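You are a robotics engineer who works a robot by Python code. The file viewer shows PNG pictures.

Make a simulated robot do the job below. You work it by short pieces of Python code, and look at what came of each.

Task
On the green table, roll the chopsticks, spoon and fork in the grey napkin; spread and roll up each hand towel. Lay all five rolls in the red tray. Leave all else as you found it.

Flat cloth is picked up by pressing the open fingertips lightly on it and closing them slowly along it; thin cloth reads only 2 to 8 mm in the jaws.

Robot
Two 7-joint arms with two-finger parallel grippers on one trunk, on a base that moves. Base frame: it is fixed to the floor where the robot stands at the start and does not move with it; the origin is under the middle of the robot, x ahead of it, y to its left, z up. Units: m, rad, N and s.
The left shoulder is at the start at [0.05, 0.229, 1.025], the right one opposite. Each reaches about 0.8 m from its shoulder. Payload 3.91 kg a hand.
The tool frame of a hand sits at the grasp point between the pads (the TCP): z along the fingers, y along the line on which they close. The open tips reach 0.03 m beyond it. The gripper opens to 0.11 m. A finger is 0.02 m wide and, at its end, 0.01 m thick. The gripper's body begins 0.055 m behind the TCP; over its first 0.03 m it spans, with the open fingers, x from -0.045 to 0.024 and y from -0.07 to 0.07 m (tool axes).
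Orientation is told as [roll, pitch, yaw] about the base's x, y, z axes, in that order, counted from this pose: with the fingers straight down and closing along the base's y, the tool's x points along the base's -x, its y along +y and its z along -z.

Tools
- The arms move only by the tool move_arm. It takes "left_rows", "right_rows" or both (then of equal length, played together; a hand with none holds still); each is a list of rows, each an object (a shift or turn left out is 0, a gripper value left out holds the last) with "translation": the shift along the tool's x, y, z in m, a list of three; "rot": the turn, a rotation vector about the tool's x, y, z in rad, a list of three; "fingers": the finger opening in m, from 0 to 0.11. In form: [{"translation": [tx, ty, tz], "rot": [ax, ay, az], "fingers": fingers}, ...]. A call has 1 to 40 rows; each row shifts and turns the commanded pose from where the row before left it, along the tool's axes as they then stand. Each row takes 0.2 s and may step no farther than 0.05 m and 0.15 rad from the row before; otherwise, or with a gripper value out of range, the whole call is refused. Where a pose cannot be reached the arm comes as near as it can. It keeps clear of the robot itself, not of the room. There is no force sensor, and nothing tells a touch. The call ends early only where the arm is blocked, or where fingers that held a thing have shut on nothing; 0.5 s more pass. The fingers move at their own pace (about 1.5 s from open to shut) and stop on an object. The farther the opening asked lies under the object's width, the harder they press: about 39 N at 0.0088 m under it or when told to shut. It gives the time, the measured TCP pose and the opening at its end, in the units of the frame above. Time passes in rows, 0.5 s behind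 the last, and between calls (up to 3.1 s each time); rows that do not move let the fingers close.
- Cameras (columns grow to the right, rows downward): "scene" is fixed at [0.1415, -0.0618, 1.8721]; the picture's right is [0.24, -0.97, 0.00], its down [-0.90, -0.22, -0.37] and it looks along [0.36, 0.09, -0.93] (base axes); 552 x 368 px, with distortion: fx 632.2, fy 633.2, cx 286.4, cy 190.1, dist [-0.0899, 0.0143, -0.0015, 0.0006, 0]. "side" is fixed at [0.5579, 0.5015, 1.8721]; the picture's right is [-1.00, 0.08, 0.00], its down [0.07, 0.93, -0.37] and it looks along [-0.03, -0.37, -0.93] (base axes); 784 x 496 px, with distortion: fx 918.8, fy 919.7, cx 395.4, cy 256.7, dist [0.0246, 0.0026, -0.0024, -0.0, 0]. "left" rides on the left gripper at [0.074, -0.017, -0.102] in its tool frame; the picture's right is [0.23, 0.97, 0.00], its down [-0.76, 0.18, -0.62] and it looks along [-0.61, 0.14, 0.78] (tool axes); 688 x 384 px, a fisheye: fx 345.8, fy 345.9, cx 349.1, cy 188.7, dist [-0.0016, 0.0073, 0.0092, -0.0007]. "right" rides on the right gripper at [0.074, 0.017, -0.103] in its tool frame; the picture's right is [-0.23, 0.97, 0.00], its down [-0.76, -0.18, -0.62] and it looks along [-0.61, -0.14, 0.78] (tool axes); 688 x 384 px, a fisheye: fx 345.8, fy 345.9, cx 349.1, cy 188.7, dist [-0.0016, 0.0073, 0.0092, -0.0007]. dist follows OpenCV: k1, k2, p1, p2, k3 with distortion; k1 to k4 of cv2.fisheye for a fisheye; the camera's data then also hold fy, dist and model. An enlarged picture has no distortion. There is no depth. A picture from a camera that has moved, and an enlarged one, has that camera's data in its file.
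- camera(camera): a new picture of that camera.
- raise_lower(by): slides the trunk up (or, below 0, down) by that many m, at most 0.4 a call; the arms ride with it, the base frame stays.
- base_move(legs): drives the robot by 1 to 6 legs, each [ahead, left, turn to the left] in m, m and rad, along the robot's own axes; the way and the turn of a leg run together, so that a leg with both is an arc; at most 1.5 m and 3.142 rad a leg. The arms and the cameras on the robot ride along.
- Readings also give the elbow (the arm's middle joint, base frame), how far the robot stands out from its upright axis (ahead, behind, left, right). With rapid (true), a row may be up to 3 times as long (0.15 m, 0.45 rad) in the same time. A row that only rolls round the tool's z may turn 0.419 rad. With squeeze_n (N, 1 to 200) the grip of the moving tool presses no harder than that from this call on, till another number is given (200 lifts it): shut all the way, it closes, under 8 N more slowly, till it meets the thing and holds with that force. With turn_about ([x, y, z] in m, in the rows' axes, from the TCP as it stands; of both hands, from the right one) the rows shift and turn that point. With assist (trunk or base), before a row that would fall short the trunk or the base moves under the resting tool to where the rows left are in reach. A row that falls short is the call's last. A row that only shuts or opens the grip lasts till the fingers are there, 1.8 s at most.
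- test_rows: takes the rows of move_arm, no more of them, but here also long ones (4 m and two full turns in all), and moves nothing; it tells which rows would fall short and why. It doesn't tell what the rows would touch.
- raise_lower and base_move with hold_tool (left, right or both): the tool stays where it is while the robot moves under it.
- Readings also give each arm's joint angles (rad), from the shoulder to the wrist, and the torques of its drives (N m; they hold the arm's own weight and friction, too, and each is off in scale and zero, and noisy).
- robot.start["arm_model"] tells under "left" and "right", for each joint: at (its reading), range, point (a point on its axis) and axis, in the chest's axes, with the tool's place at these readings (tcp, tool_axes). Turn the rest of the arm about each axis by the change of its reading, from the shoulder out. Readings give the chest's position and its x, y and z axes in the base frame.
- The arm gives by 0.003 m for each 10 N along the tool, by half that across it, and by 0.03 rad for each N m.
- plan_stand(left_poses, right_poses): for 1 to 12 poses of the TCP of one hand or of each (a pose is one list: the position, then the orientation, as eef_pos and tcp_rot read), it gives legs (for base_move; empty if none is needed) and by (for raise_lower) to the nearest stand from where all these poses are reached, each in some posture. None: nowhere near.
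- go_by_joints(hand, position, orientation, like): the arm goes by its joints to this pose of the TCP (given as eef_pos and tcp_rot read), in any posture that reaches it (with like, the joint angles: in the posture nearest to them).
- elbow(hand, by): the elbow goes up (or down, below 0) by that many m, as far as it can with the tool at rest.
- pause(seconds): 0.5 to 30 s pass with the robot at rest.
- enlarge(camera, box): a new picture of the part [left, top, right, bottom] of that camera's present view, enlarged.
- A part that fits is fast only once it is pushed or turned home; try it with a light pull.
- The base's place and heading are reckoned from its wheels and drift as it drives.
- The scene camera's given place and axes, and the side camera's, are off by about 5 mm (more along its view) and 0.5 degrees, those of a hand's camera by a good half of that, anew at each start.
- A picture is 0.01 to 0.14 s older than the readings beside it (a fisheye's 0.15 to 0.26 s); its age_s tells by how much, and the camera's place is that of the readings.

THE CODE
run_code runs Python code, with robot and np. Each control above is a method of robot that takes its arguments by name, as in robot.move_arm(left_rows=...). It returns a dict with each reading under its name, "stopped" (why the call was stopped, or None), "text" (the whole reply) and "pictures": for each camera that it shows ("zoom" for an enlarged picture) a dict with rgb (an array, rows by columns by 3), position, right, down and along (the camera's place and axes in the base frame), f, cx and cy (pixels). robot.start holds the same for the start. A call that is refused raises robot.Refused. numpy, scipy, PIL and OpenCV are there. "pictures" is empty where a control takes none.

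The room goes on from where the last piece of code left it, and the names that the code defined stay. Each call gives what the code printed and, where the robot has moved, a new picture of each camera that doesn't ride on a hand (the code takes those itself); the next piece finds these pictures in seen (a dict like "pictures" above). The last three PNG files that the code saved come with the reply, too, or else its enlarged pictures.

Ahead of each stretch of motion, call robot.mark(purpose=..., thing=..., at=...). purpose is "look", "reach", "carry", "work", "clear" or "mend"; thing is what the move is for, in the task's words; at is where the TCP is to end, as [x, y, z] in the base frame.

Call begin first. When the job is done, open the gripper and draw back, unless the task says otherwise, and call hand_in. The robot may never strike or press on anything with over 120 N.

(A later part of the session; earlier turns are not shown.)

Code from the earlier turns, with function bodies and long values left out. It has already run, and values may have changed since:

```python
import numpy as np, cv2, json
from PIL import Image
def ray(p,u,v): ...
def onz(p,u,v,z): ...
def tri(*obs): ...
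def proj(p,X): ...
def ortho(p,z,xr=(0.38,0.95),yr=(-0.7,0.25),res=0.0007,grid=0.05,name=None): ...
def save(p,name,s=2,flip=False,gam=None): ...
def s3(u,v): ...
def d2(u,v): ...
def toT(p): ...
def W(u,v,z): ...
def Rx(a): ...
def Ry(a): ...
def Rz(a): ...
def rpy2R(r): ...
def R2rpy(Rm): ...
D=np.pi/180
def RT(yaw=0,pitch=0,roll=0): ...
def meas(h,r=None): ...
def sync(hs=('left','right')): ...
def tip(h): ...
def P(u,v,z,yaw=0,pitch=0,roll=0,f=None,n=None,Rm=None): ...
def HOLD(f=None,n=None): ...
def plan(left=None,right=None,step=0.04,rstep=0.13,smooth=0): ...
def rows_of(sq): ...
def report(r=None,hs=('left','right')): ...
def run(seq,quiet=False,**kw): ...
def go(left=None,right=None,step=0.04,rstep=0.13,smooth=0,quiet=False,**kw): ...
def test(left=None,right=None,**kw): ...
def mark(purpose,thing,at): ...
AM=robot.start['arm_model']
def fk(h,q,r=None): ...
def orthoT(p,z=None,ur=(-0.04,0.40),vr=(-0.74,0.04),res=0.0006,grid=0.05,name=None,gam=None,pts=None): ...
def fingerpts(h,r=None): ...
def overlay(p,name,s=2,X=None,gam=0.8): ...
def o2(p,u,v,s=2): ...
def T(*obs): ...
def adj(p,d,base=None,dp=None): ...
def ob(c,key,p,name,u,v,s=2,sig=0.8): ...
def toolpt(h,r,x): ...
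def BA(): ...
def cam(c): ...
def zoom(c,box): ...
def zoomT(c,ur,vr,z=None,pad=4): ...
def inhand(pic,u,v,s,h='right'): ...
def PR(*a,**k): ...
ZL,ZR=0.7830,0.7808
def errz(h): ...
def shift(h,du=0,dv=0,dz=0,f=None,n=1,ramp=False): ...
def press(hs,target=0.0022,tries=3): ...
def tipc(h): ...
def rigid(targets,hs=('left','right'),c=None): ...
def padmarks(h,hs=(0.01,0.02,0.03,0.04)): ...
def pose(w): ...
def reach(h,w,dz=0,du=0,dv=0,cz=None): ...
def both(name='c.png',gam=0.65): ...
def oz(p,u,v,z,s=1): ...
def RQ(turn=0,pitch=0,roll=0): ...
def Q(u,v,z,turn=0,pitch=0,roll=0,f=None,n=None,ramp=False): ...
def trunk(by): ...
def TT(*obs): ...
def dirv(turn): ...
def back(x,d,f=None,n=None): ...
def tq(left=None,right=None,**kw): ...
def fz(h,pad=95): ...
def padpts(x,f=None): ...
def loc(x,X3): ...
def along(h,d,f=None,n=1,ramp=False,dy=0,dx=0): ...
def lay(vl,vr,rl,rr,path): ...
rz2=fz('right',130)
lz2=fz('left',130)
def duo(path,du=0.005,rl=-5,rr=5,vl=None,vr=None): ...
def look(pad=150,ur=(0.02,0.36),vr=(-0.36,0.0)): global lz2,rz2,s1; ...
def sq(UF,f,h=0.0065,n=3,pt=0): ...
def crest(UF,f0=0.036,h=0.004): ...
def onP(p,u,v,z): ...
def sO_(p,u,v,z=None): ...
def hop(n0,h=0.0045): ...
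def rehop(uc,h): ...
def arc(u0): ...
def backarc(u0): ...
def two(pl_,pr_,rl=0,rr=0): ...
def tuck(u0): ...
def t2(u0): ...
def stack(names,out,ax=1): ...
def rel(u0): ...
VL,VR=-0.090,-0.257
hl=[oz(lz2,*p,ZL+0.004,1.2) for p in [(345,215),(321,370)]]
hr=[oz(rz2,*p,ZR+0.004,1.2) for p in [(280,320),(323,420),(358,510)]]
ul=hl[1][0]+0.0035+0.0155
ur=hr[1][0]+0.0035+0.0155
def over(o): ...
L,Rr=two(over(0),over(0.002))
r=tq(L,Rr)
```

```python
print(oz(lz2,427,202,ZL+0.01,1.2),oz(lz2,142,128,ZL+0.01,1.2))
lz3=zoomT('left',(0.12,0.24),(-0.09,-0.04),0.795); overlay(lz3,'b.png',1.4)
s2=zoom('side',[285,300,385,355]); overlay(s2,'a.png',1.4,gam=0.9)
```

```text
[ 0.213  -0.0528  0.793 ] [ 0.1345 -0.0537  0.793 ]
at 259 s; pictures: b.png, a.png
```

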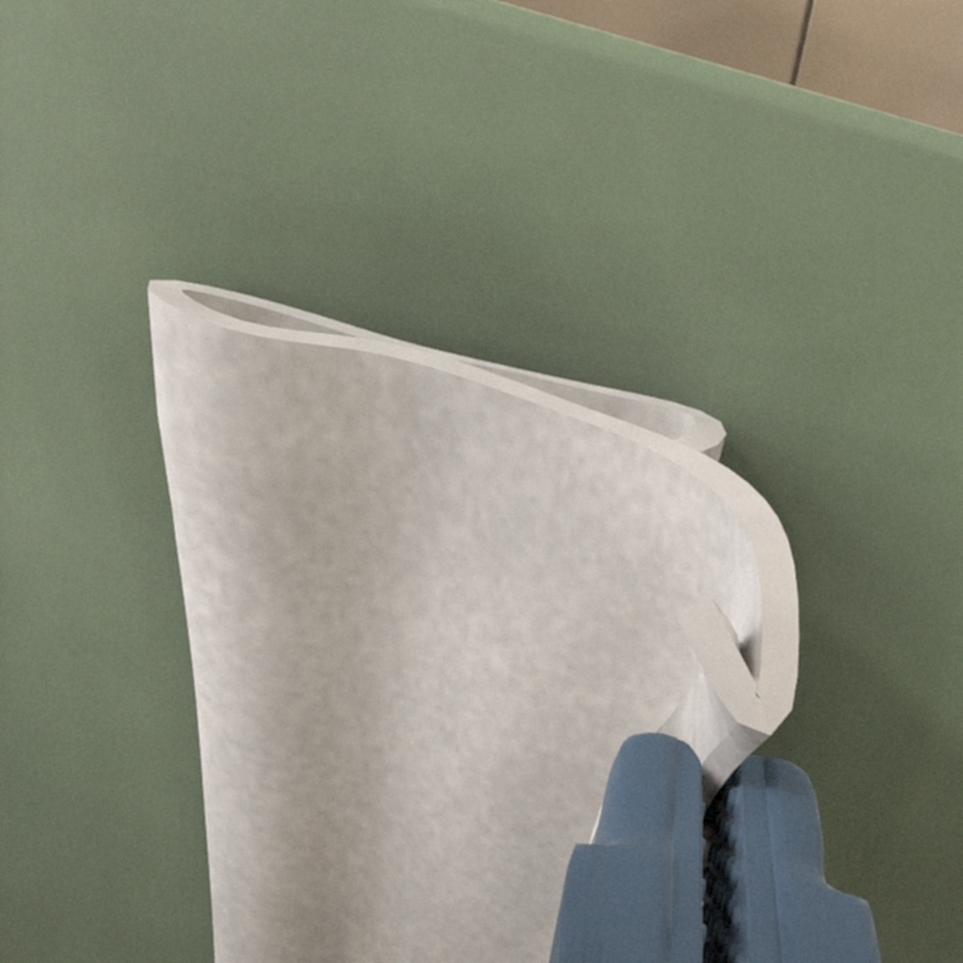

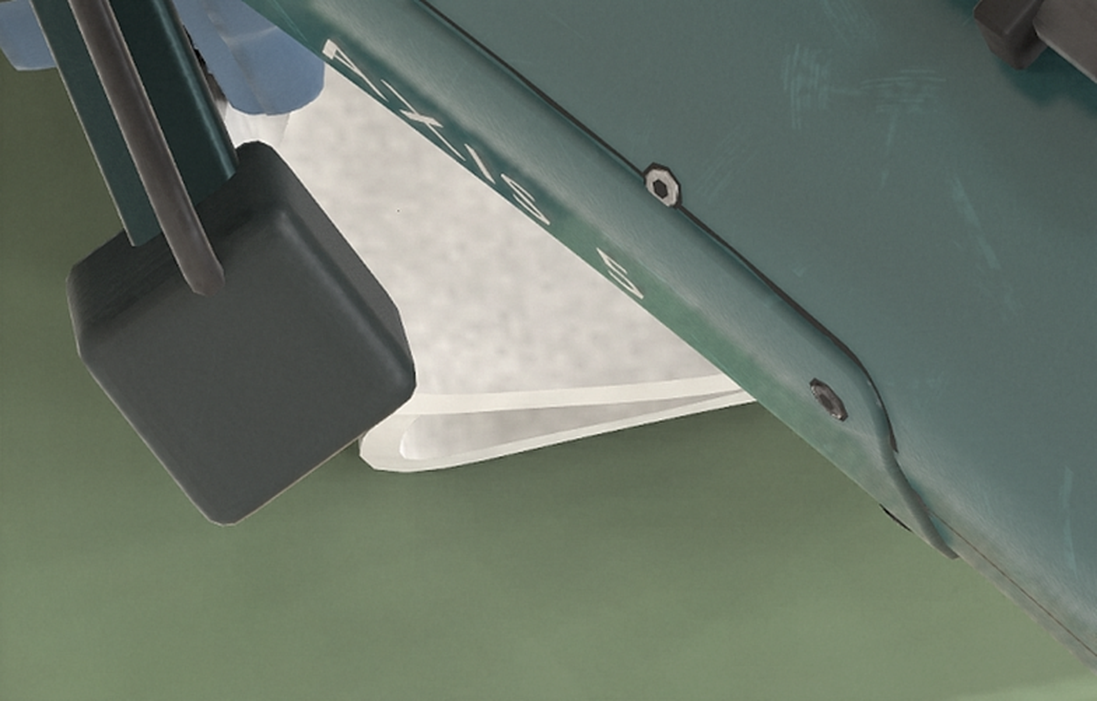

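```python
L,Rr=two([(0.255,0.046,1,None,2),(0.29,0.040,-4,None,3)],[(0.259,0.046,1,None,2),(0.296,0.040,-4,None,3)]); go(L,Rr); look(210)
lz3=zoomT('left',(0.14,0.28),(-0.09,-0.04),0.795); overlay(lz3,'b.png',1.4)
```

```text
left tip [ 0.2895 -0.09    0.8229] err mm [-0.4  0.2 -0.1] rot err [-0.007  0.001 -0.001] open 0.0032 q [1.76, 0.13, -1.93, 0.94, 1.88, -1.37, -0.82] tq [17.14, 1.89, 3.95, -2.53, -0.68, -0.41, 0.0] elb [0.0428 0.0995 1.0791]
right tip [ 0.2957 -0.256   0.821 ] err mm [-0.3  1.   0.2] rot err [ 0.    -0.     0.002] open 0.0046 q [1.79, 0.22, -1.98, 0.98, -1.23, 1.34, -0.88] tq [16.89, 3.0, 3.65, -2.13, -0.73, 0.19, -0.16] elb [ 0.0396 -0.4298  1.0851]
t 260.9 stopped None chest z 1.0266
at 261 s; pictures: scene, side, a.png, c.png, b.png
```

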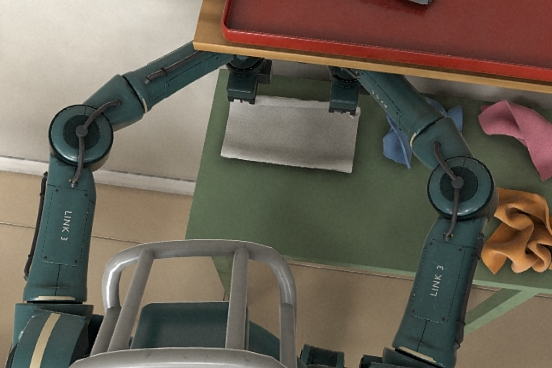

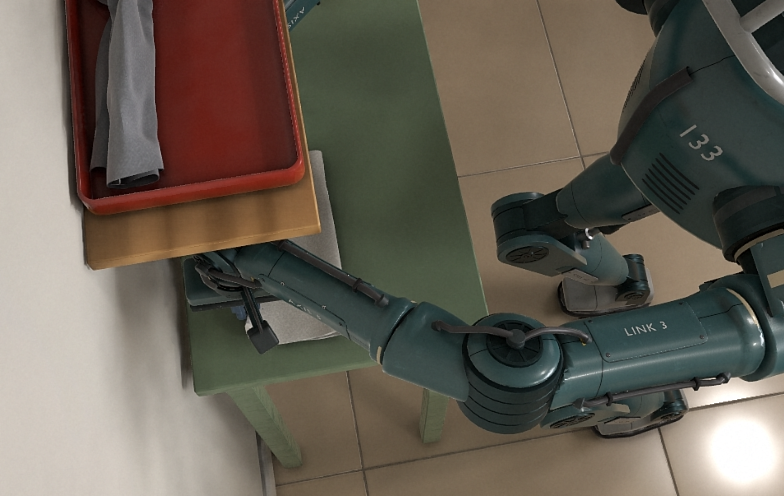

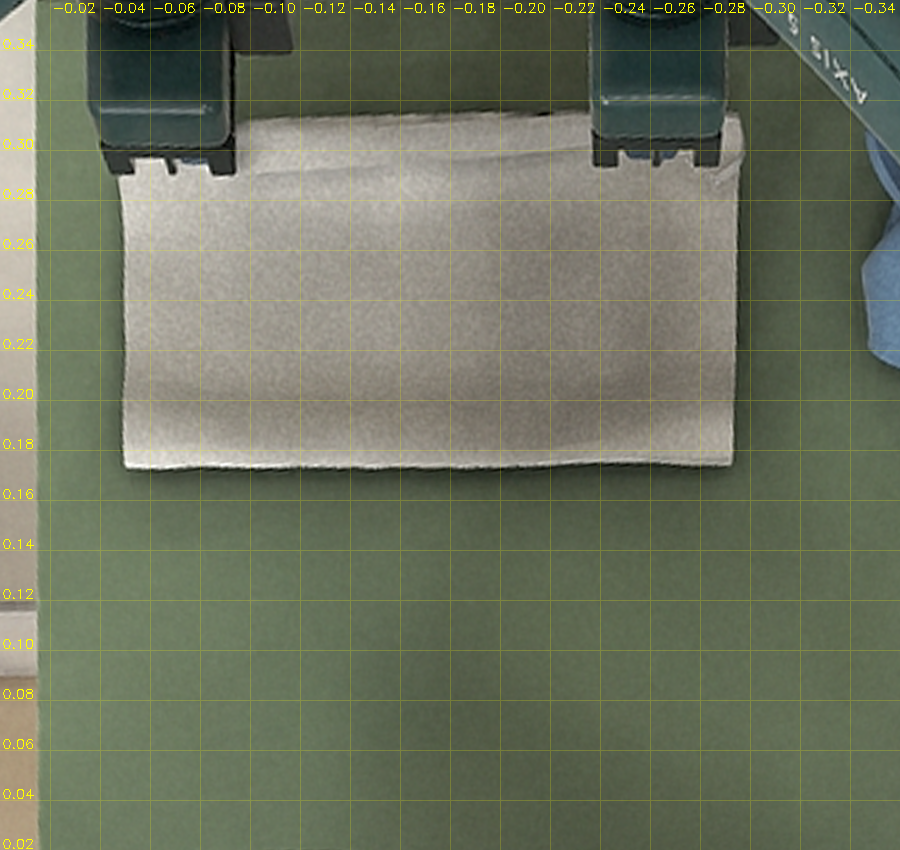

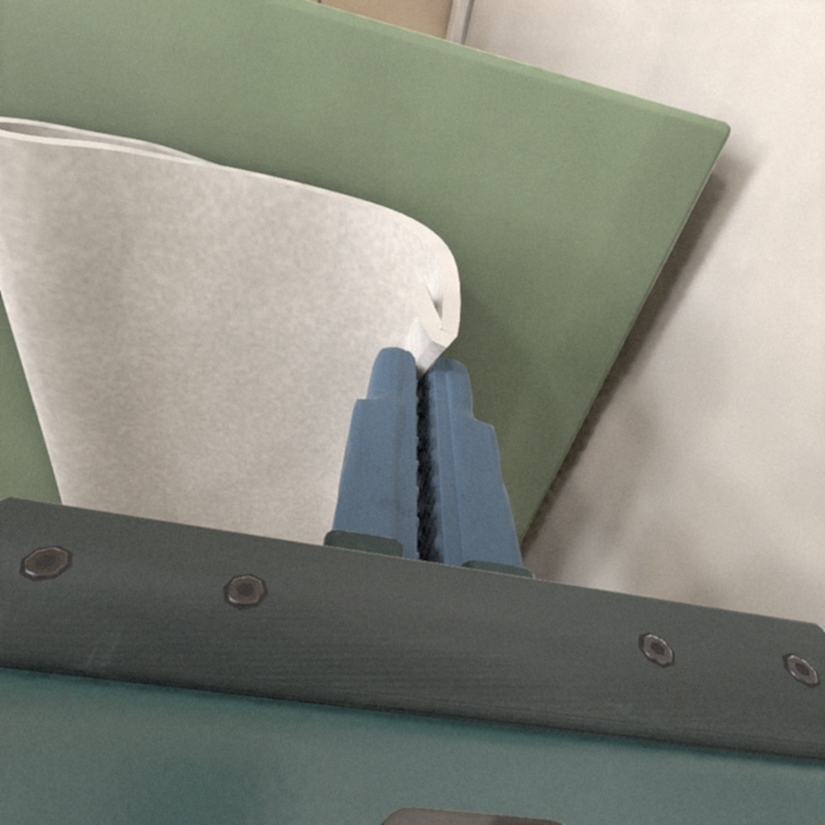

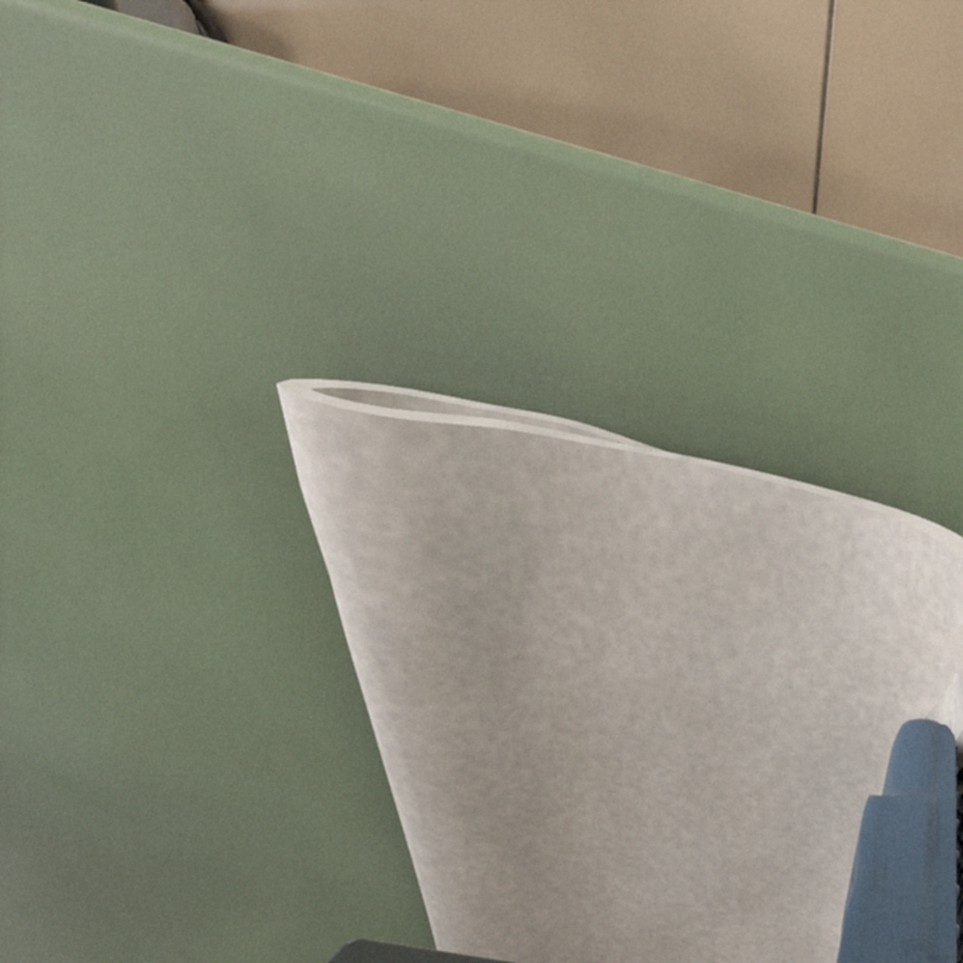

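```python
s2=zoom('side',[240,295,350,360]); overlay(s2,'a.png',1.4,gam=0.9)
s1=zoom('scene',[325,100,385,180]); overlay(s1,'b.png',1.8,gam=0.9)
rz3=zoomT('right',(0.17,0.32),(-0.31,-0.26),0.795); overlay(rz3,'c.png',1.2)
```

```text
at 261 s; pictures: a.png, b.png, c.png
```

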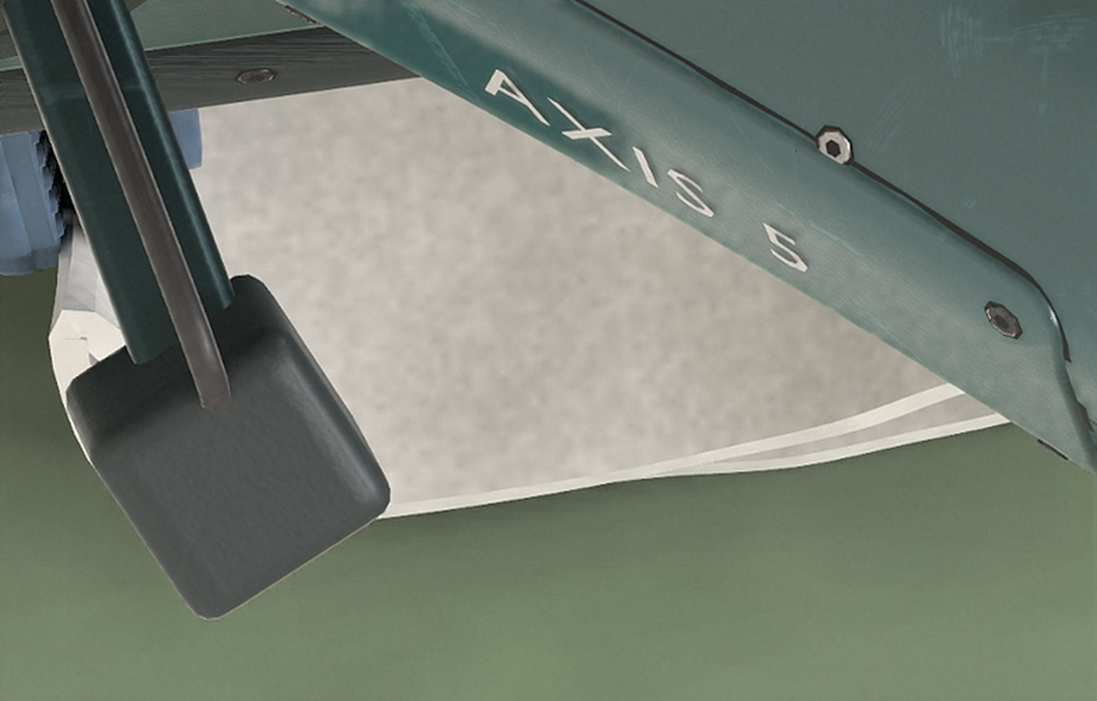

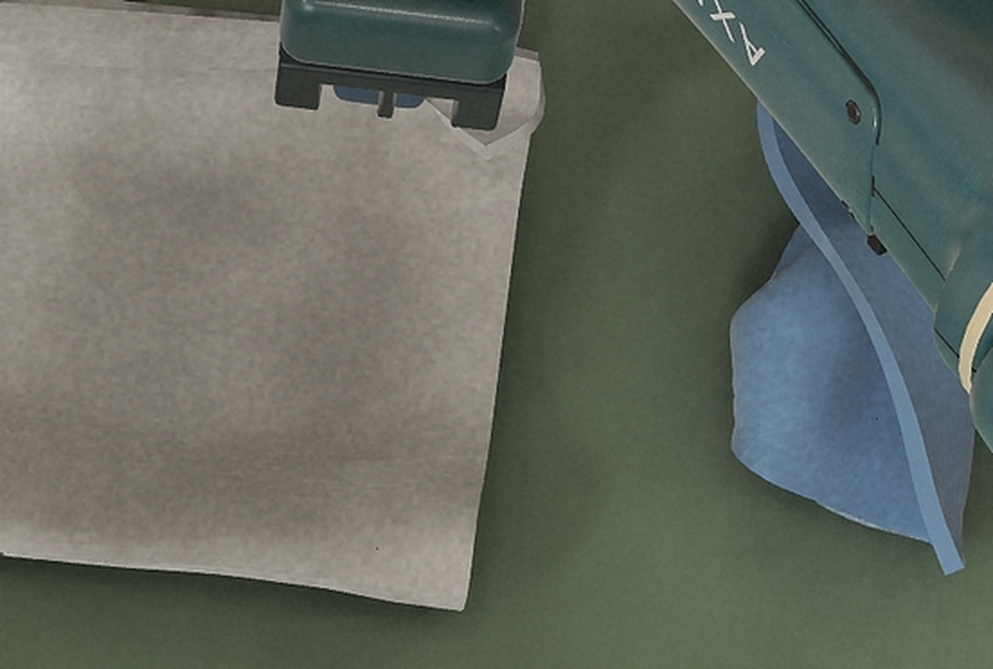

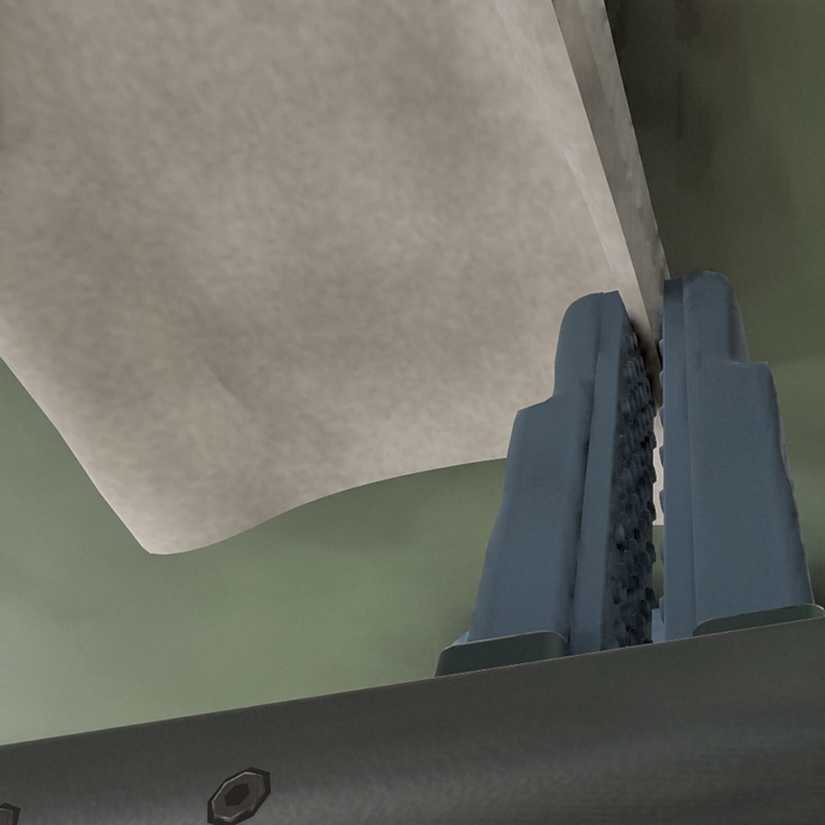

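```python
report()
```

```text
left tip [ 0.2895 -0.09    0.8229] err mm [-0.4  0.2 -0.1] rot err [-0.007  0.001 -0.001] open 0.0032 q [1.76, 0.13, -1.93, 0.94, 1.88, -1.37, -0.82] tq [17.14, 1.89, 3.95, -2.53, -0.68, -0.41, 0.0] elb [0.0428 0.0995 1.0791]
right tip [ 0.2957 -0.256   0.821 ] err mm [-0.3  1.   0.2] rot err [ 0.    -0.     0.002] open 0.0046 q [1.79, 0.22, -1.98, 0.98, -1.23, 1.34, -0.88] tq [16.89, 3.0, 3.65, -2.13, -0.73, 0.19, -0.16] elb [ 0.0396 -0.4298  1.0851]
t 260.9 stopped None chest z 1.0266
at 261 s; pictures: none, as the robot has not moved
```

```python
look(170)
s2=zoomT('side',(0.0,0.37),(-0.4,0.0)); overlay(s2,'d.png',1.0)
stack(['b.png','c.png'],'e.png')
Image.open('a.png').save('a2.png'); Image.open('d.png').save('d2.png'); Image.open('e.png').save('e2.png')
```

```text
at 261 s; pictures: a2.png, d2.png, e2.png
```

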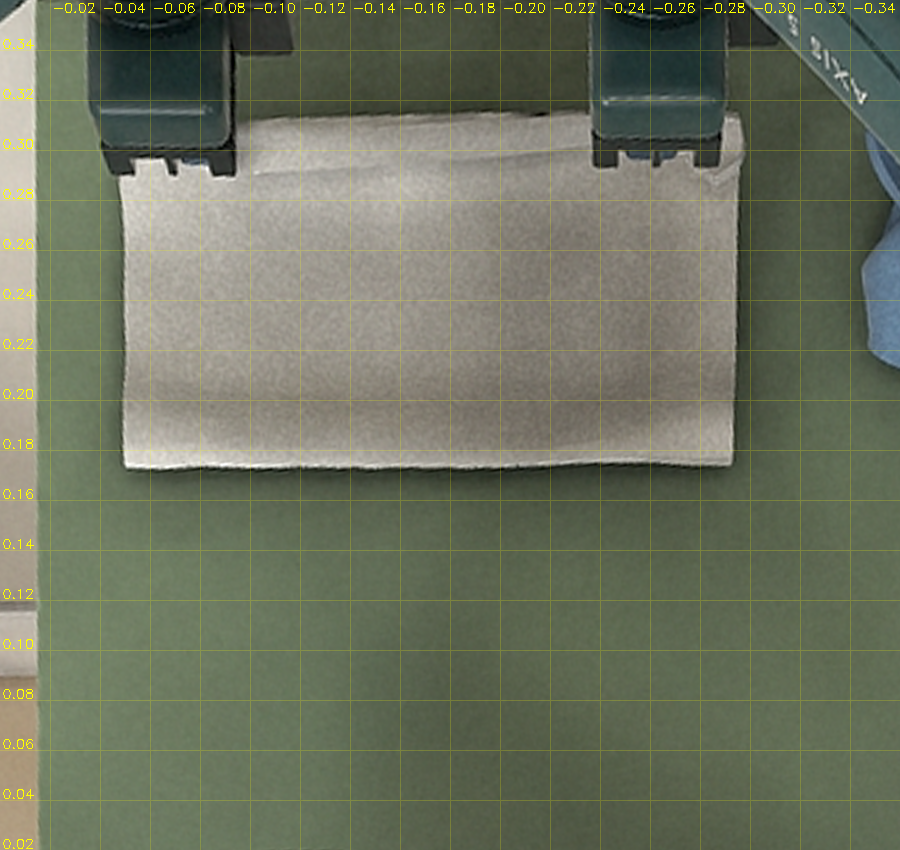

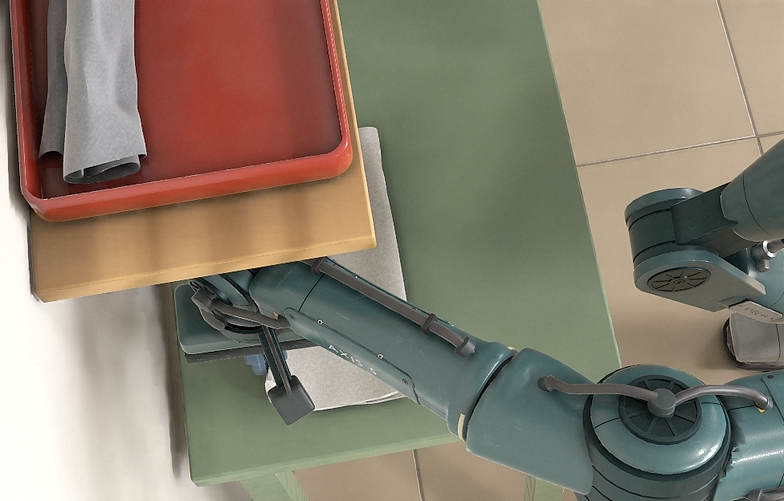

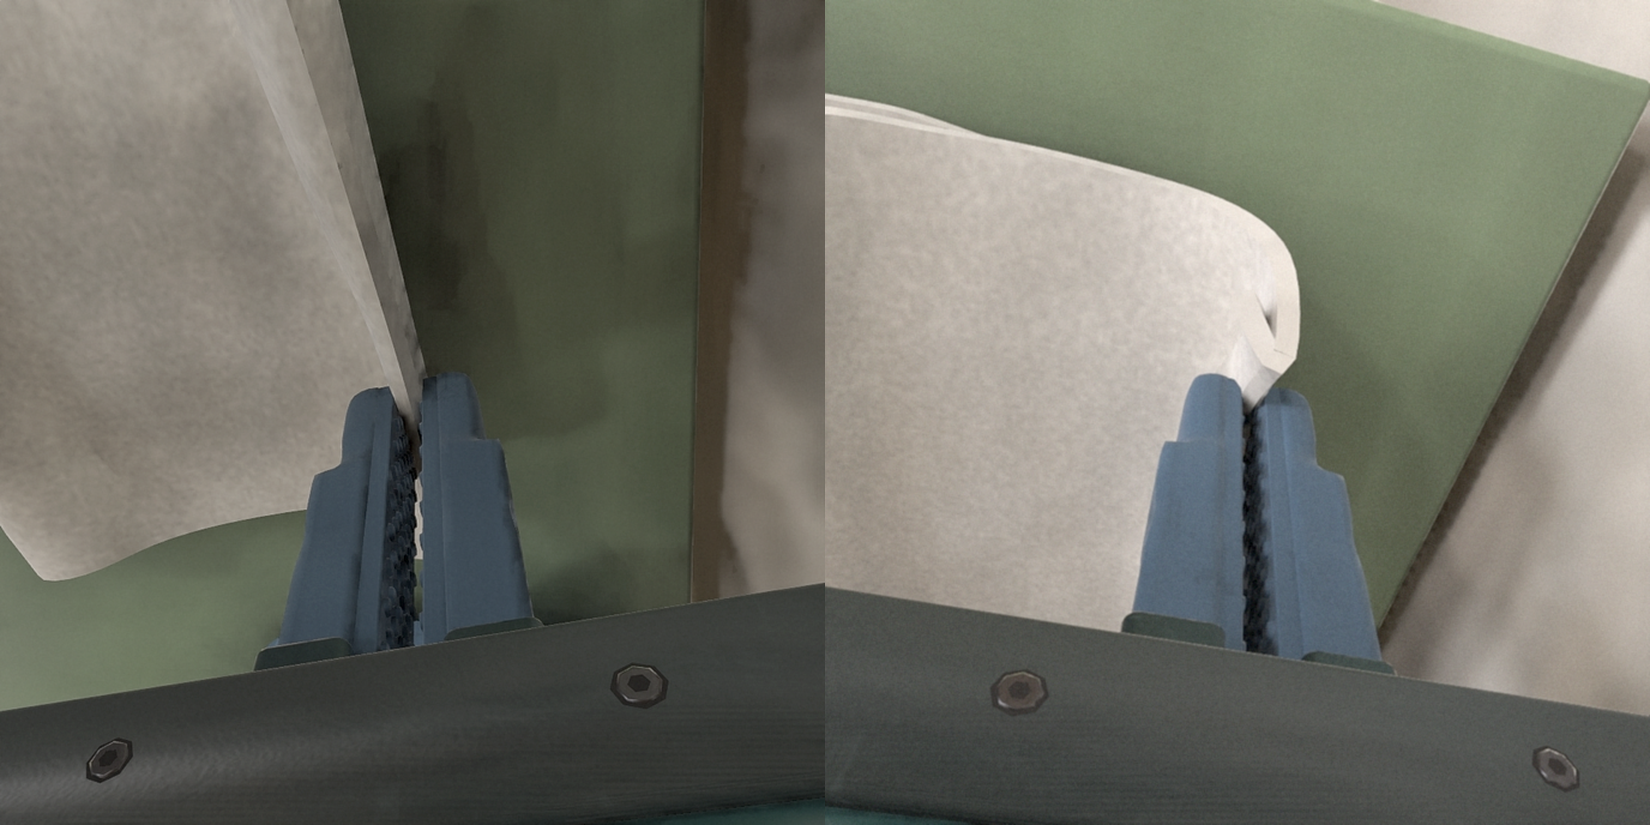

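```python
import time, scipy
print(np.__version__, scipy.__version__)
for h in ('left','right'): print(h, np.round(AM[h]['range'],2).tolist())
t=time.time(); a=np.random.rand(8,50,50,2)
for i in range(200): b=np.sqrt((a*a).sum(-1))
print((time.time()-t)/200)
pl,pr=both('c.png')
```

```text
2.3.5 1.16.1
left [[-1.15, 2.97], [-0.4, 2.57], [-2.57, 2.57], [0.03, 2.51], [-2.86, 2.86], [-2.01, 2.01], [-3.0, 3.0]]
right [[-1.15, 2.97], [-0.4, 2.57], [-2.57, 2.57], [0.03, 2.51], [-2.86, 2.86], [-2.01, 2.01], [-3.0, 3.0]]
0.00024720191955566404
at 261 s; pictures: c.png
```

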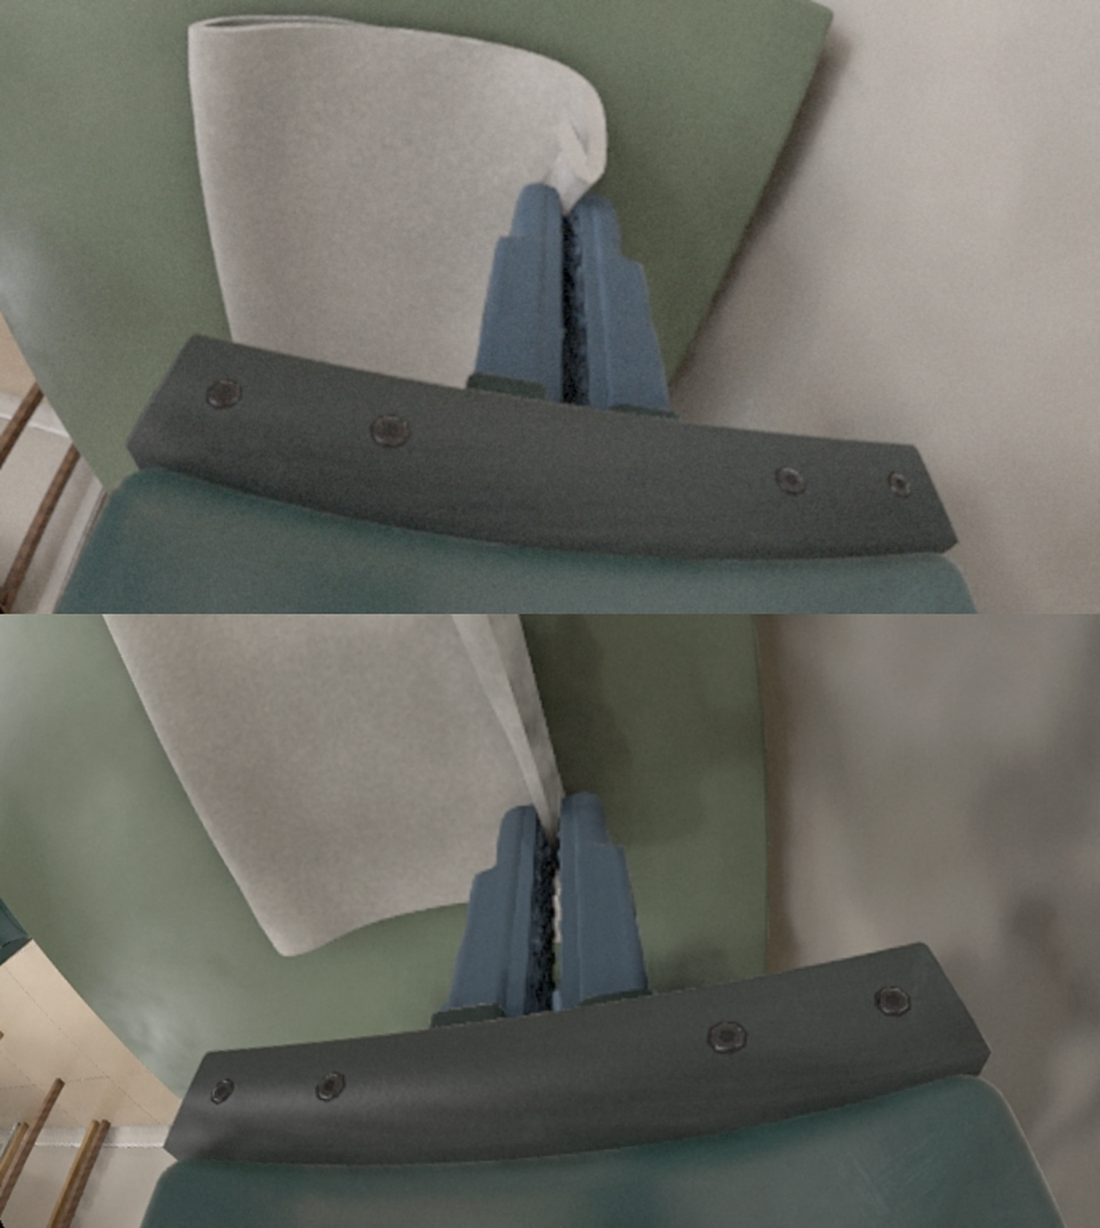

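```python
import scipy.linalg as sla, copy
class Cl:
    def __init__(s,x,Lg=0.012,t=0.004,mut=0.4,muc=0.7,muf=1.0):
        s.x=x.copy(); s.N=len(x); s.ds=0.24/(s.N-1); s.v=np.zeros_like(x); s.B=Lg**3; s.t=t
        s.mut,s.muc,s.muf=mut,muc,muf; s.ks=100/s.ds; s.kc=60.; s.dt=0.01; s.hand=None; s.pin=None; s.th0=np.zeros(s.N-2)
        I,J=np.meshgrid(np.arange(s.N),np.arange(s.N-1),indexing='ij'); s.ok=(I-J>=3)|(J-I>=2)
        s.log=[]; s.boxes=[]
    def fr(s,hand):
        u,h,p,f=hand; c,sn=np.cos(p*D),np.sin(p*D); return np.array([u,h]),np.array([c,-sn]),np.array([sn,c]),f
    def contacts(s,x,hand):
        # returns idx(3), weights(3), normal, depth, mu, kind
        out=[]
        a=x[:-1]; e=x[1:]-a; d=x[:,None]-a[None]; tt=np.clip((d*e).sum(-1)/(e*e).sum(-1),0,1); r=d-tt[...,None]*e; ds_=np.sqrt((r*r).sum(-1))
        i,j=np.nonzero(s.ok&(ds_<s.t))
        if len(i):
            w=tt[i,j]; out.append((np.c_[i,j,j+1],np.c_[np.ones(len(i)),w-1,-w],r[i,j]/ds_[i,j][:,None],s.t-ds_[i,j],np.full(len(i),s.muc),np.zeros(len(i),int)))
        def one(i,n,dep,mu,k): 
            if len(i): out.append((np.c_[i,i,i],np.tile([1.,0,0],(len(i),1)),n,dep,np.full(len(i),mu),np.full(len(i),k)))
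        i=np.nonzero(x[:,1]<s.t/2)[0]; one(i,np.tile([0,1.],(len(i),1)),s.t/2-x[i,1],s.mut,0)
        if hand is not None:
            o,ey,ez,f=s.fr(hand)
            for k,sg in ((1,-1),(2,1)):
                q=np.c_[(x-o)@ey*sg-f/2,(x-o)@ez]; rr=0.0015
                cq=np.c_[np.clip(q[:,0],rr,0.009-rr),np.clip(q[:,1],rr,0.09)]; dd=q-cq; L=np.linalg.norm(dd,axis=1)+1e-9
                m=(L<rr+s.t/2)&(L>1e-6)
                if s.pin is not None: m[s.pin[0]]=False
                i=np.nonzero(m)[0]; n=dd[i]/L[i,None]; one(i,n[:,:1]*sg*ey+n[:,1:]*ez,rr+s.t/2-L[i],s.muf,k)
        if not out: return None
        return [np.concatenate([o_[k] for o_ in out]) for k in range(6)]
    def rows(s,idx,w,n):
        J=np.zeros((len(idx),s.N,2)); a=np.arange(len(idx))
        for k in range(idx.shape[1]): J[a,idx[:,k]]+=w[:,k,None]*n
        return J.reshape(len(idx),-1)
    def step(s,hand):
        N=s.N; x0=s.x; dt=s.dt; m=s.ds/9.81/dt**2; xt=x0+dt*s.v*0.9
        c0=s.contacts(x0,s.hand); Jf=None
        if c0 is not None:
            T_=np.c_[-c0[2][:,1],c0[2][:,0]]; Jf=s.rows(c0[0],c0[1],T_); F=c0[4]*s.kc*c0[3]; off=np.zeros(len(F))
            if hand is not None and s.hand is not None:
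                o,ey,ez,f=s.fr(s.hand); o2_,ey2,ez2,f2=s.fr(hand)
                for k,sg in ((1,-1),(2,1)):
                    mk=c0[5]==k; X=x0[c0[0][mk,0]]; y=(X-o)@ey+sg*(f2-f)/2; z=(X-o)@ez
                    off[mk]=((o2_+y[:,None]*ey2+z[:,None]*ez2-X)*T_[mk]).sum(1)
        eps=3e-6; ar=np.arange(N-1); ab=np.arange(N-2)
        if s.pin is not None:
            o,ey,ez,f=s.fr(hand); pt=o+s.pin[1][:,:1]*ey+s.pin[1][:,1:]*ez
        def ev(x,hess):
            e=x[1:]-x[:-1]; l=np.linalg.norm(e,axis=1); t=e/l[:,None]; n=np.c_[-t[:,1],t[:,0]]
            th=np.arctan2(t[:-1,0]*t[1:,1]-t[:-1,1]*t[1:,0],(t[:-1]*t[1:]).sum(1))-s.th0; kb=s.B/s.ds
            c=s.contacts(x,hand)
            E=m/2*((x-xt)**2).sum()+s.ds*x[:,1].sum()+s.ks/2*((l-s.ds)**2).sum()+kb/2*(th**2).sum()
            if c is not None: E+=s.kc/2*(c[3]**2).sum()
            if Jf is not None: sl=Jf@(x-x0).ravel()-off; q=np.sqrt(sl*sl+eps*eps); E+=(F*q).sum()
            if s.pin is not None: E+=500*((x[s.pin[0]]-pt)**2).sum()
            if not hess: return E
            g=m*(x-xt); g[:,1]+=s.ds; dg=np.full((N,2),m)
            if s.pin is not None: g[s.pin[0]]+=1000*(x[s.pin[0]]-pt); dg[s.pin[0]]+=1000
            g=g.ravel(); ii=np.c_[ar,ar+1]; ww=np.tile([-1.,1],(N-1,1))
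            Js=s.rows(ii,ww,t); Jn=s.rows(ii,ww,n); Ja=Jn/l[:,None]; Jb=Ja[1:]-Ja[:-1]
            g=g+Js.T@(s.ks*(l-s.ds))+Jb.T@(kb*th)
            JJ=[Js*np.sqrt(s.ks),Jb*np.sqrt(kb)]
            if c is not None: Jc=s.rows(c[0],c[1],c[2]); g=g-Jc.T@(s.kc*c[3]); JJ.append(Jc*np.sqrt(s.kc))
            if Jf is not None: g=g+Jf.T@(F*sl/q); JJ.append(Jf*np.sqrt(F/np.maximum(q,s.qmin))[:,None])
            JJ=np.vstack(JJ); H=JJ.T@JJ; H[np.diag_indices(2*N)]+=dg.ravel()
            return E,g,H
        x=x0+np.clip(dt*s.v,-0.001,0.001)
        for it in range(14):
            s.qmin=0
            E,g,H=ev(x,True); dx=-sla.solve(H,g,assume_a='pos',check_finite=False).reshape(N,2); mx=np.abs(dx).max()
            a=min(1,0.001/mx)
            for ls in range(5):
                if ev(x+a*dx,False)<=E+1e-9: break
                a*=0.4
            x=x+a*dx
            if mx<4e-6: break
        s.v=(x-x0)/dt; s.x=x; s.hand=hand
    def move(s,hand,sp=0.06,T_=None):
        h0=np.array(s.hand); h1=np.array(hand,float); d=h1-h0
        n=int(max(np.hypot(d[0],d[1])+abs(d[3])/2,abs(d[2])*D*0.05)/sp/s.dt)+1
        for k in range(n): s.step(tuple(h0+d*(k+1)/n))
    def wait(s,T_):
        for k in range(int(T_/s.dt)): s.step(s.hand)
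    def snap(s,name=''): s.log.append((s.x.copy(),s.hand,name))
def drawlog(log,name='a.png',ur=(0.1,0.34),hr=(-0.005,0.09),sc=2200,cols=3):
    Wd=int((ur[1]-ur[0])*sc); H=int((hr[1]-hr[0])*sc); rows=(len(log)+cols-1)//cols
    im=np.full((rows*H,cols*Wd,3),255,np.uint8)
    for k,(x,hand,nm) in enumerate(log):
        t=np.full((H,Wd,3),255,np.uint8); px=lambda p:np.c_[(p[:,0]-ur[0])*sc,(hr[1]-p[:,1])*sc].round().astype(np.int32)
        for u in np.arange(np.ceil(ur[0]/0.02)*0.02,ur[1],0.02): q=px(np.array([[u,0],[u,-0.003]])); cv2.line(t,tuple(q[0].tolist()),(int(q[0,0]),0),(225,225,225),1); cv2.putText(t,'%d'%round(u*100),(int(q[0,0])-8,H-1),0,0.35,(0,0,0),1)
        cv2.polylines(t,[px(np.array([[ur[0],0],[ur[1],0]]))],False,(0,150,0),1); q=px(x)
        for i in range(len(q)-1): c=int(255*i/len(q)); cv2.line(t,tuple(q[i].tolist()),tuple(q[i+1].tolist()),(255-c,60,c),max(1,int(0.003*sc)))
        if hand is not None:
            o,ey,ez,f=Cl.fr(None,hand)
            for sg in (-1,1): cv2.polylines(t,[px(np.array([o+sg*(f/2+a)*ey+b*ez for a,b in ((0,0),(0.009,0),(0.009,0.09),(0,0.09))]))],True,(0,0,0),1)
        cv2.putText(t,nm,(4,14),0,0.5,(0,0,0),1); cv2.rectangle(t,(0,0),(Wd-1,H-1),(150,150,150),1)
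        im[(k//cols)*H:(k//cols+1)*H,(k%cols)*Wd:(k%cols+1)*Wd]=t
    Image.fromarray(im).save(name)
def curve(pts,N=61):
    pts=np.array(pts,float); L=np.r_[0,np.cumsum(np.linalg.norm(np.diff(pts,axis=0),axis=1))]
    if L[-1]<0.24: e=pts[-1]-pts[-2]; pts=np.vstack([pts,pts[-1]+e/np.linalg.norm(e)*0.3]); L=np.r_[L,L[-1]+0.3]
    ss=np.linspace(0,0.24,N); return np.c_[np.interp(ss,L,pts[:,0]),np.interp(ss,L,pts[:,1])]
def flap(a,uf=0.22,r=0.006):
    an=np.linspace(np.pi/2,-np.pi/2,12); arc=np.c_[uf-r+r*np.cos(an),0.002+r+r*np.sin(an)]
    return curve(np.vstack([[uf-r-(a-r*np.pi/2),0.0062],arc,[0.1,0.002]]))
log=[]; t=time.time()
for Lg in (0.009,0.011,0.013):
  for a in (0.036,0.043,0.05):
    c=Cl(flap(a),Lg=Lg); c.wait(0.8); log.append((c.x,None,'Lg %.3f a %.3f H %.4f w %.3f'%(Lg,a,c.x[:,1].max()+0.002,c.x[:,0].max()+0.002-c.x[0,0])))
print(time.time()-t); drawlog(log,ur=(0.1,0.3),hr=(-0.005,0.05))
```

```text
1.0226750373840332
at 261 s; pictures: a.png
```

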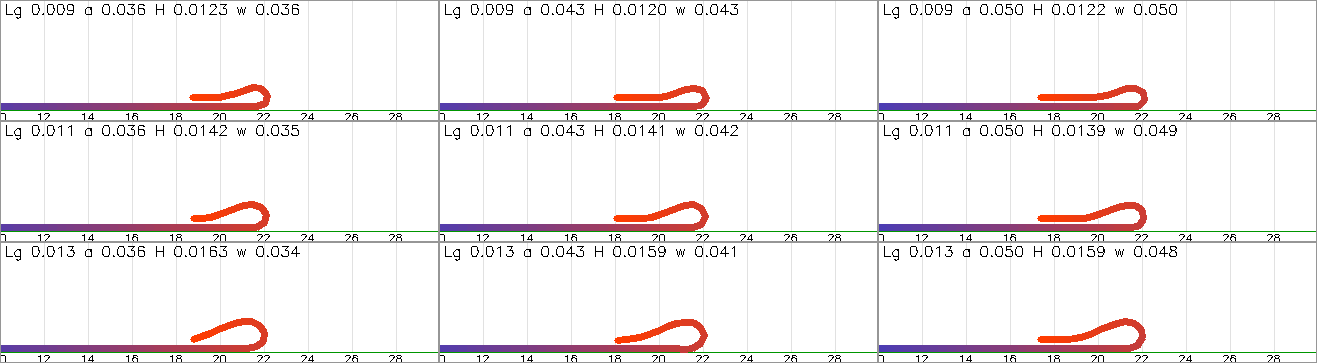

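```python
def pinch(c,k,side=0):
    # kinematic mountain pinch centred on node k
    u=c.x[k,0]; h=c.x[k,1]-0.002; c.hand=None
    idx=np.array([k-1,k,k+1]); 
    y0=c.x[idx]-np.array([u,h]); sg=np.sign(y0[2,0]-y0[0,0])
    y1=np.array([[-0.0025*sg,0.0085],[0,0.0116],[0.0025*sg,0.0085]])
    for a in np.linspace(0,1,30):
        c.pin=(idx,y0*(1-a)+y1*a); c.hand=(u,h+0.001*a,0,0.034-0.025*a); c.step(c.hand)
def release(c,f=0.022,dz=0.0,du=0):
    c.pin=None; u,h,p,_=c.hand; c.move((u+du,h+dz,p,f),0.03)
def tailover(c,un,pend=-20,slack=0.0,amax=172):
    # involute about near fold apex un
    k=c.N-1-4; pinch(c,k); u0=c.hand[0]; 
    L0=un+0.007-u0; r=0.008
    for a in np.arange(10,amax+1,9):
        ar=a*D; L=L0-0.008-slack-r*ar; cx,cz=un+0.008-r*np.sin(ar),0.002+r-r*np.cos(ar)
        c.move((cx-L*np.cos(ar),max(cz+L*np.sin(ar),0.012),pend*min(1,a/70),c.hand[3]),0.12)
        if a in (46,91,136): c.snap('a %d'%a)
t=time.time()
c=Cl(flap(0.043),Lg=0.013); c.wait(0.3); c.snap('flap')
tailover(c,0.168); c.snap('end'); print(c.hand)
u,h,p,f=c.hand; c.move((u-0.002,0.008,p,f)); release(c); c.move((u,0.05,p,0.022)); c.wait(0.5); c.snap('released')
print(time.time()-t); drawlog(c.log,ur=(0.06,0.33),hr=(-0.005,0.14),sc=1800); cB=copy.deepcopy(c)
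```

```text
(np.float64(0.2736582486707625), np.float64(0.03180359236391161), np.float64(-20.0), np.float64(0.009000000000000001))
3.006659507751465
at 261 s; pictures: a.png
```

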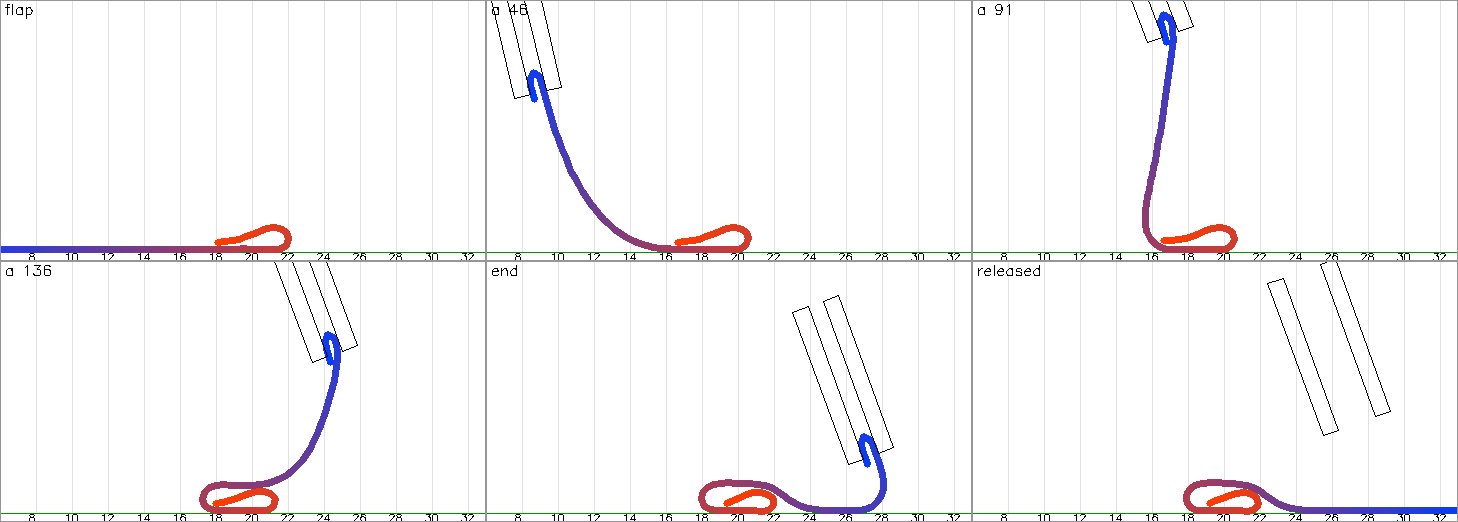

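```python
def tailtri(c,top,endu,pend=-20,snap=True,hend=0.012):
    k=c.N-1-4; pinch(c,k); u0=c.hand[0]; f=c.hand[3]
    ut,ht=top
    c.move((u0+(ut-u0)*0.45,ht*0.62,pend*0.6,f),0.12)
    c.move((ut-0.01,ht,pend,f),0.12)
    if snap: c.snap('top')
    c.move((ut+0.012,ht,pend,f),0.12)
    c.move((ut+0.012+(endu-ut-0.012)*0.55,ht*0.62,pend,f),0.12)
    if snap: c.snap('mid')
    c.move((endu,hend,pend,f),0.12); 
    release(c); c.move((endu,0.05,pend,0.022)); c.wait(0.3)
def desc(c):
    x=c.x; k=np.argmax(x[:22,0]); j=k+np.argmin(x[k:40,0]); return 'flap %.3f near %.3f far %.3f hem %.3f tail %.3f'%(k*c.ds,x[j,0],x[k,0],x[0,0],x[-1,0])
log=[]
for top,endu in (((0.17,0.12),0.27),((0.175,0.11),0.265),((0.18,0.10),0.26),((0.18,0.08),0.26)):
    c=Cl(flap(0.043),Lg=0.013); c.wait(0.3); tailtri(c,top,endu); c.snap(desc(c)); log+=c.log
drawlog(log,ur=(0.1,0.35),hr=(-0.005,0.13),sc=1800)
```

```text
at 261 s; pictures: a.png
```

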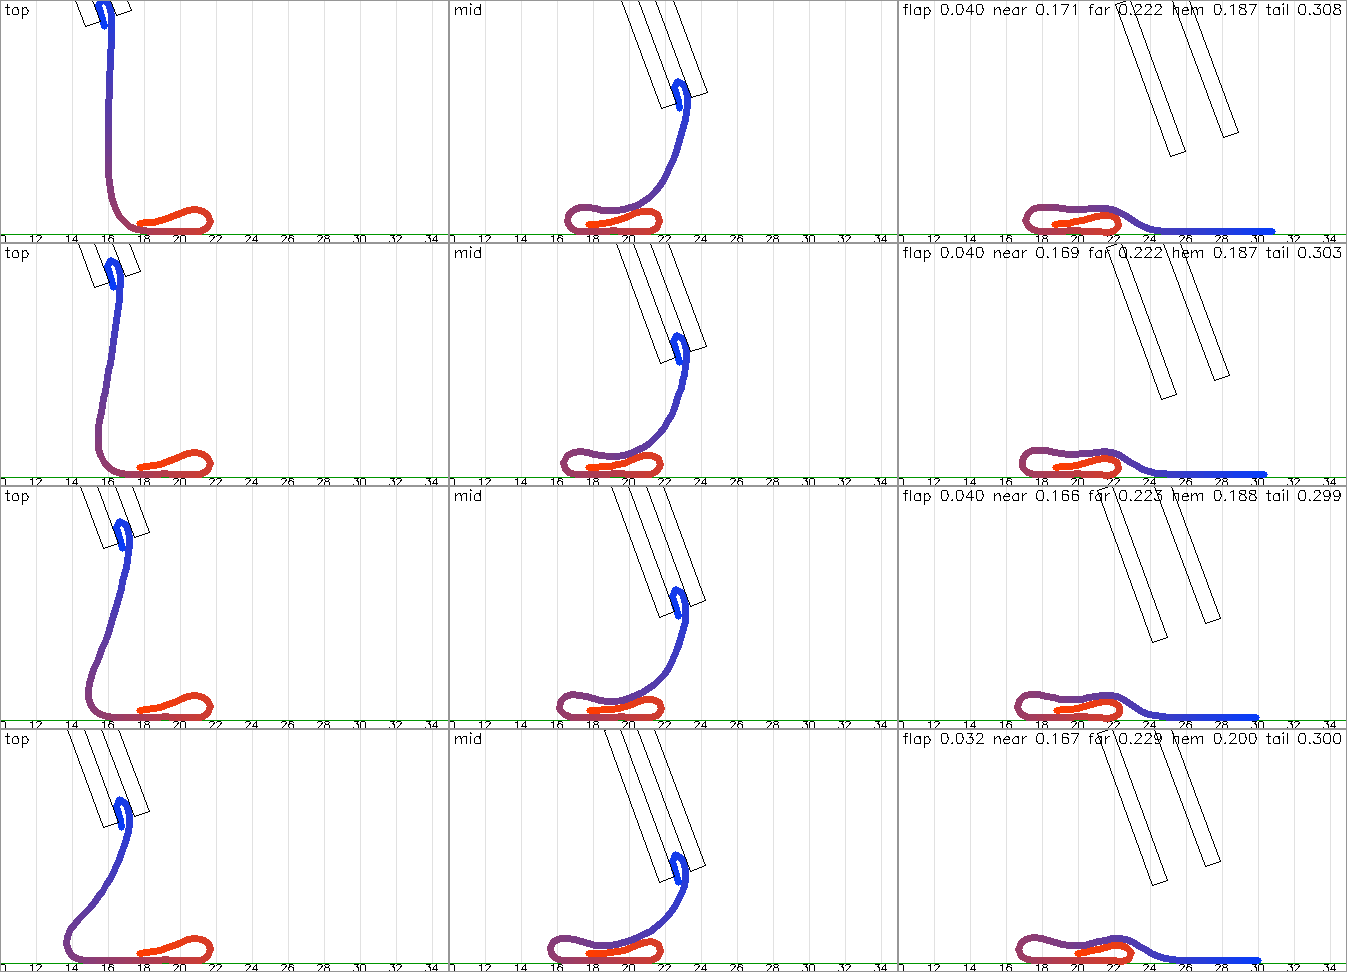

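```python
def wind(x):
    cen=x.mean(0); a=np.unwrap(np.arctan2(*(x-cen).T[::-1])); e=np.diff(x,axis=0); b=np.unwrap(np.arctan2(e[:,1],e[:,0]))
    return 'wind %.2f tang %.2f W %.3f H %.3f'%(abs(a[-1]-a[0])/2/np.pi,abs(b[-1]-b[0])/2/np.pi,np.ptp(x[:,0])+0.004,np.ptp(x[:,1])+0.004)
c=Cl(flap(0.043),Lg=0.013); c.wait(0.3); tailtri(c,(0.17,0.12),0.263,snap=False); print(desc(c)); c.log=[]; cB=copy.deepcopy(c)
def squeeze(c,un,uf,h0=0.007,h1=0.012,fend=0.013,p=0,snap=True):
    um=(un+uf)/2; f=uf-un
    c.hand=(um,0.04,p,f); c.move((um,h0,p,f)); 
    if snap: c.snap('down')
    for a in (0.4,0.7,1):
        c.move((um,h0+(h1-h0)*a,p,f+(fend-f)*a),0.03)
        if snap: c.snap('f %.3f'%c.hand[3])
def land(c,pend=-35,snap=True,hl=0.012,fo=0.035):
    u,h,p,f=c.hand
    c.move((u,0.10,p,f),0.12); c.wait(0.2)
    if snap: c.snap('up')
    c.move((u+0.02,0.06,p*0.5+pend*0.5,f),0.1); c.move((u+0.065,0.03,pend,f),0.1)
    if snap: c.snap('trail')
    c.move((u+0.075,hl+0.005,pend,f),0.05); c.move((u+0.07,hl,pend,f),0.05)
    if snap: c.snap('set')
    c.move((u+0.068,hl+0.004,pend,fo),0.03)
    if snap: c.snap('open')
    u,h,p,f=c.hand; c.move((u+0.05*np.sin(p*D),h+0.05*np.cos(p*D),p,f),0.08); c.wait(0.5); c.snap(wind(c.x))
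c=copy.deepcopy(cB); squeeze(c,0.158,0.229); land(c); drawlog(c.log,ur=(0.12,0.33),hr=(-0.005,0.13),sc=2200)
```

```text
flap 0.040 near 0.167 far 0.221 hem 0.183 tail 0.301
at 261 s; pictures: a.png
```

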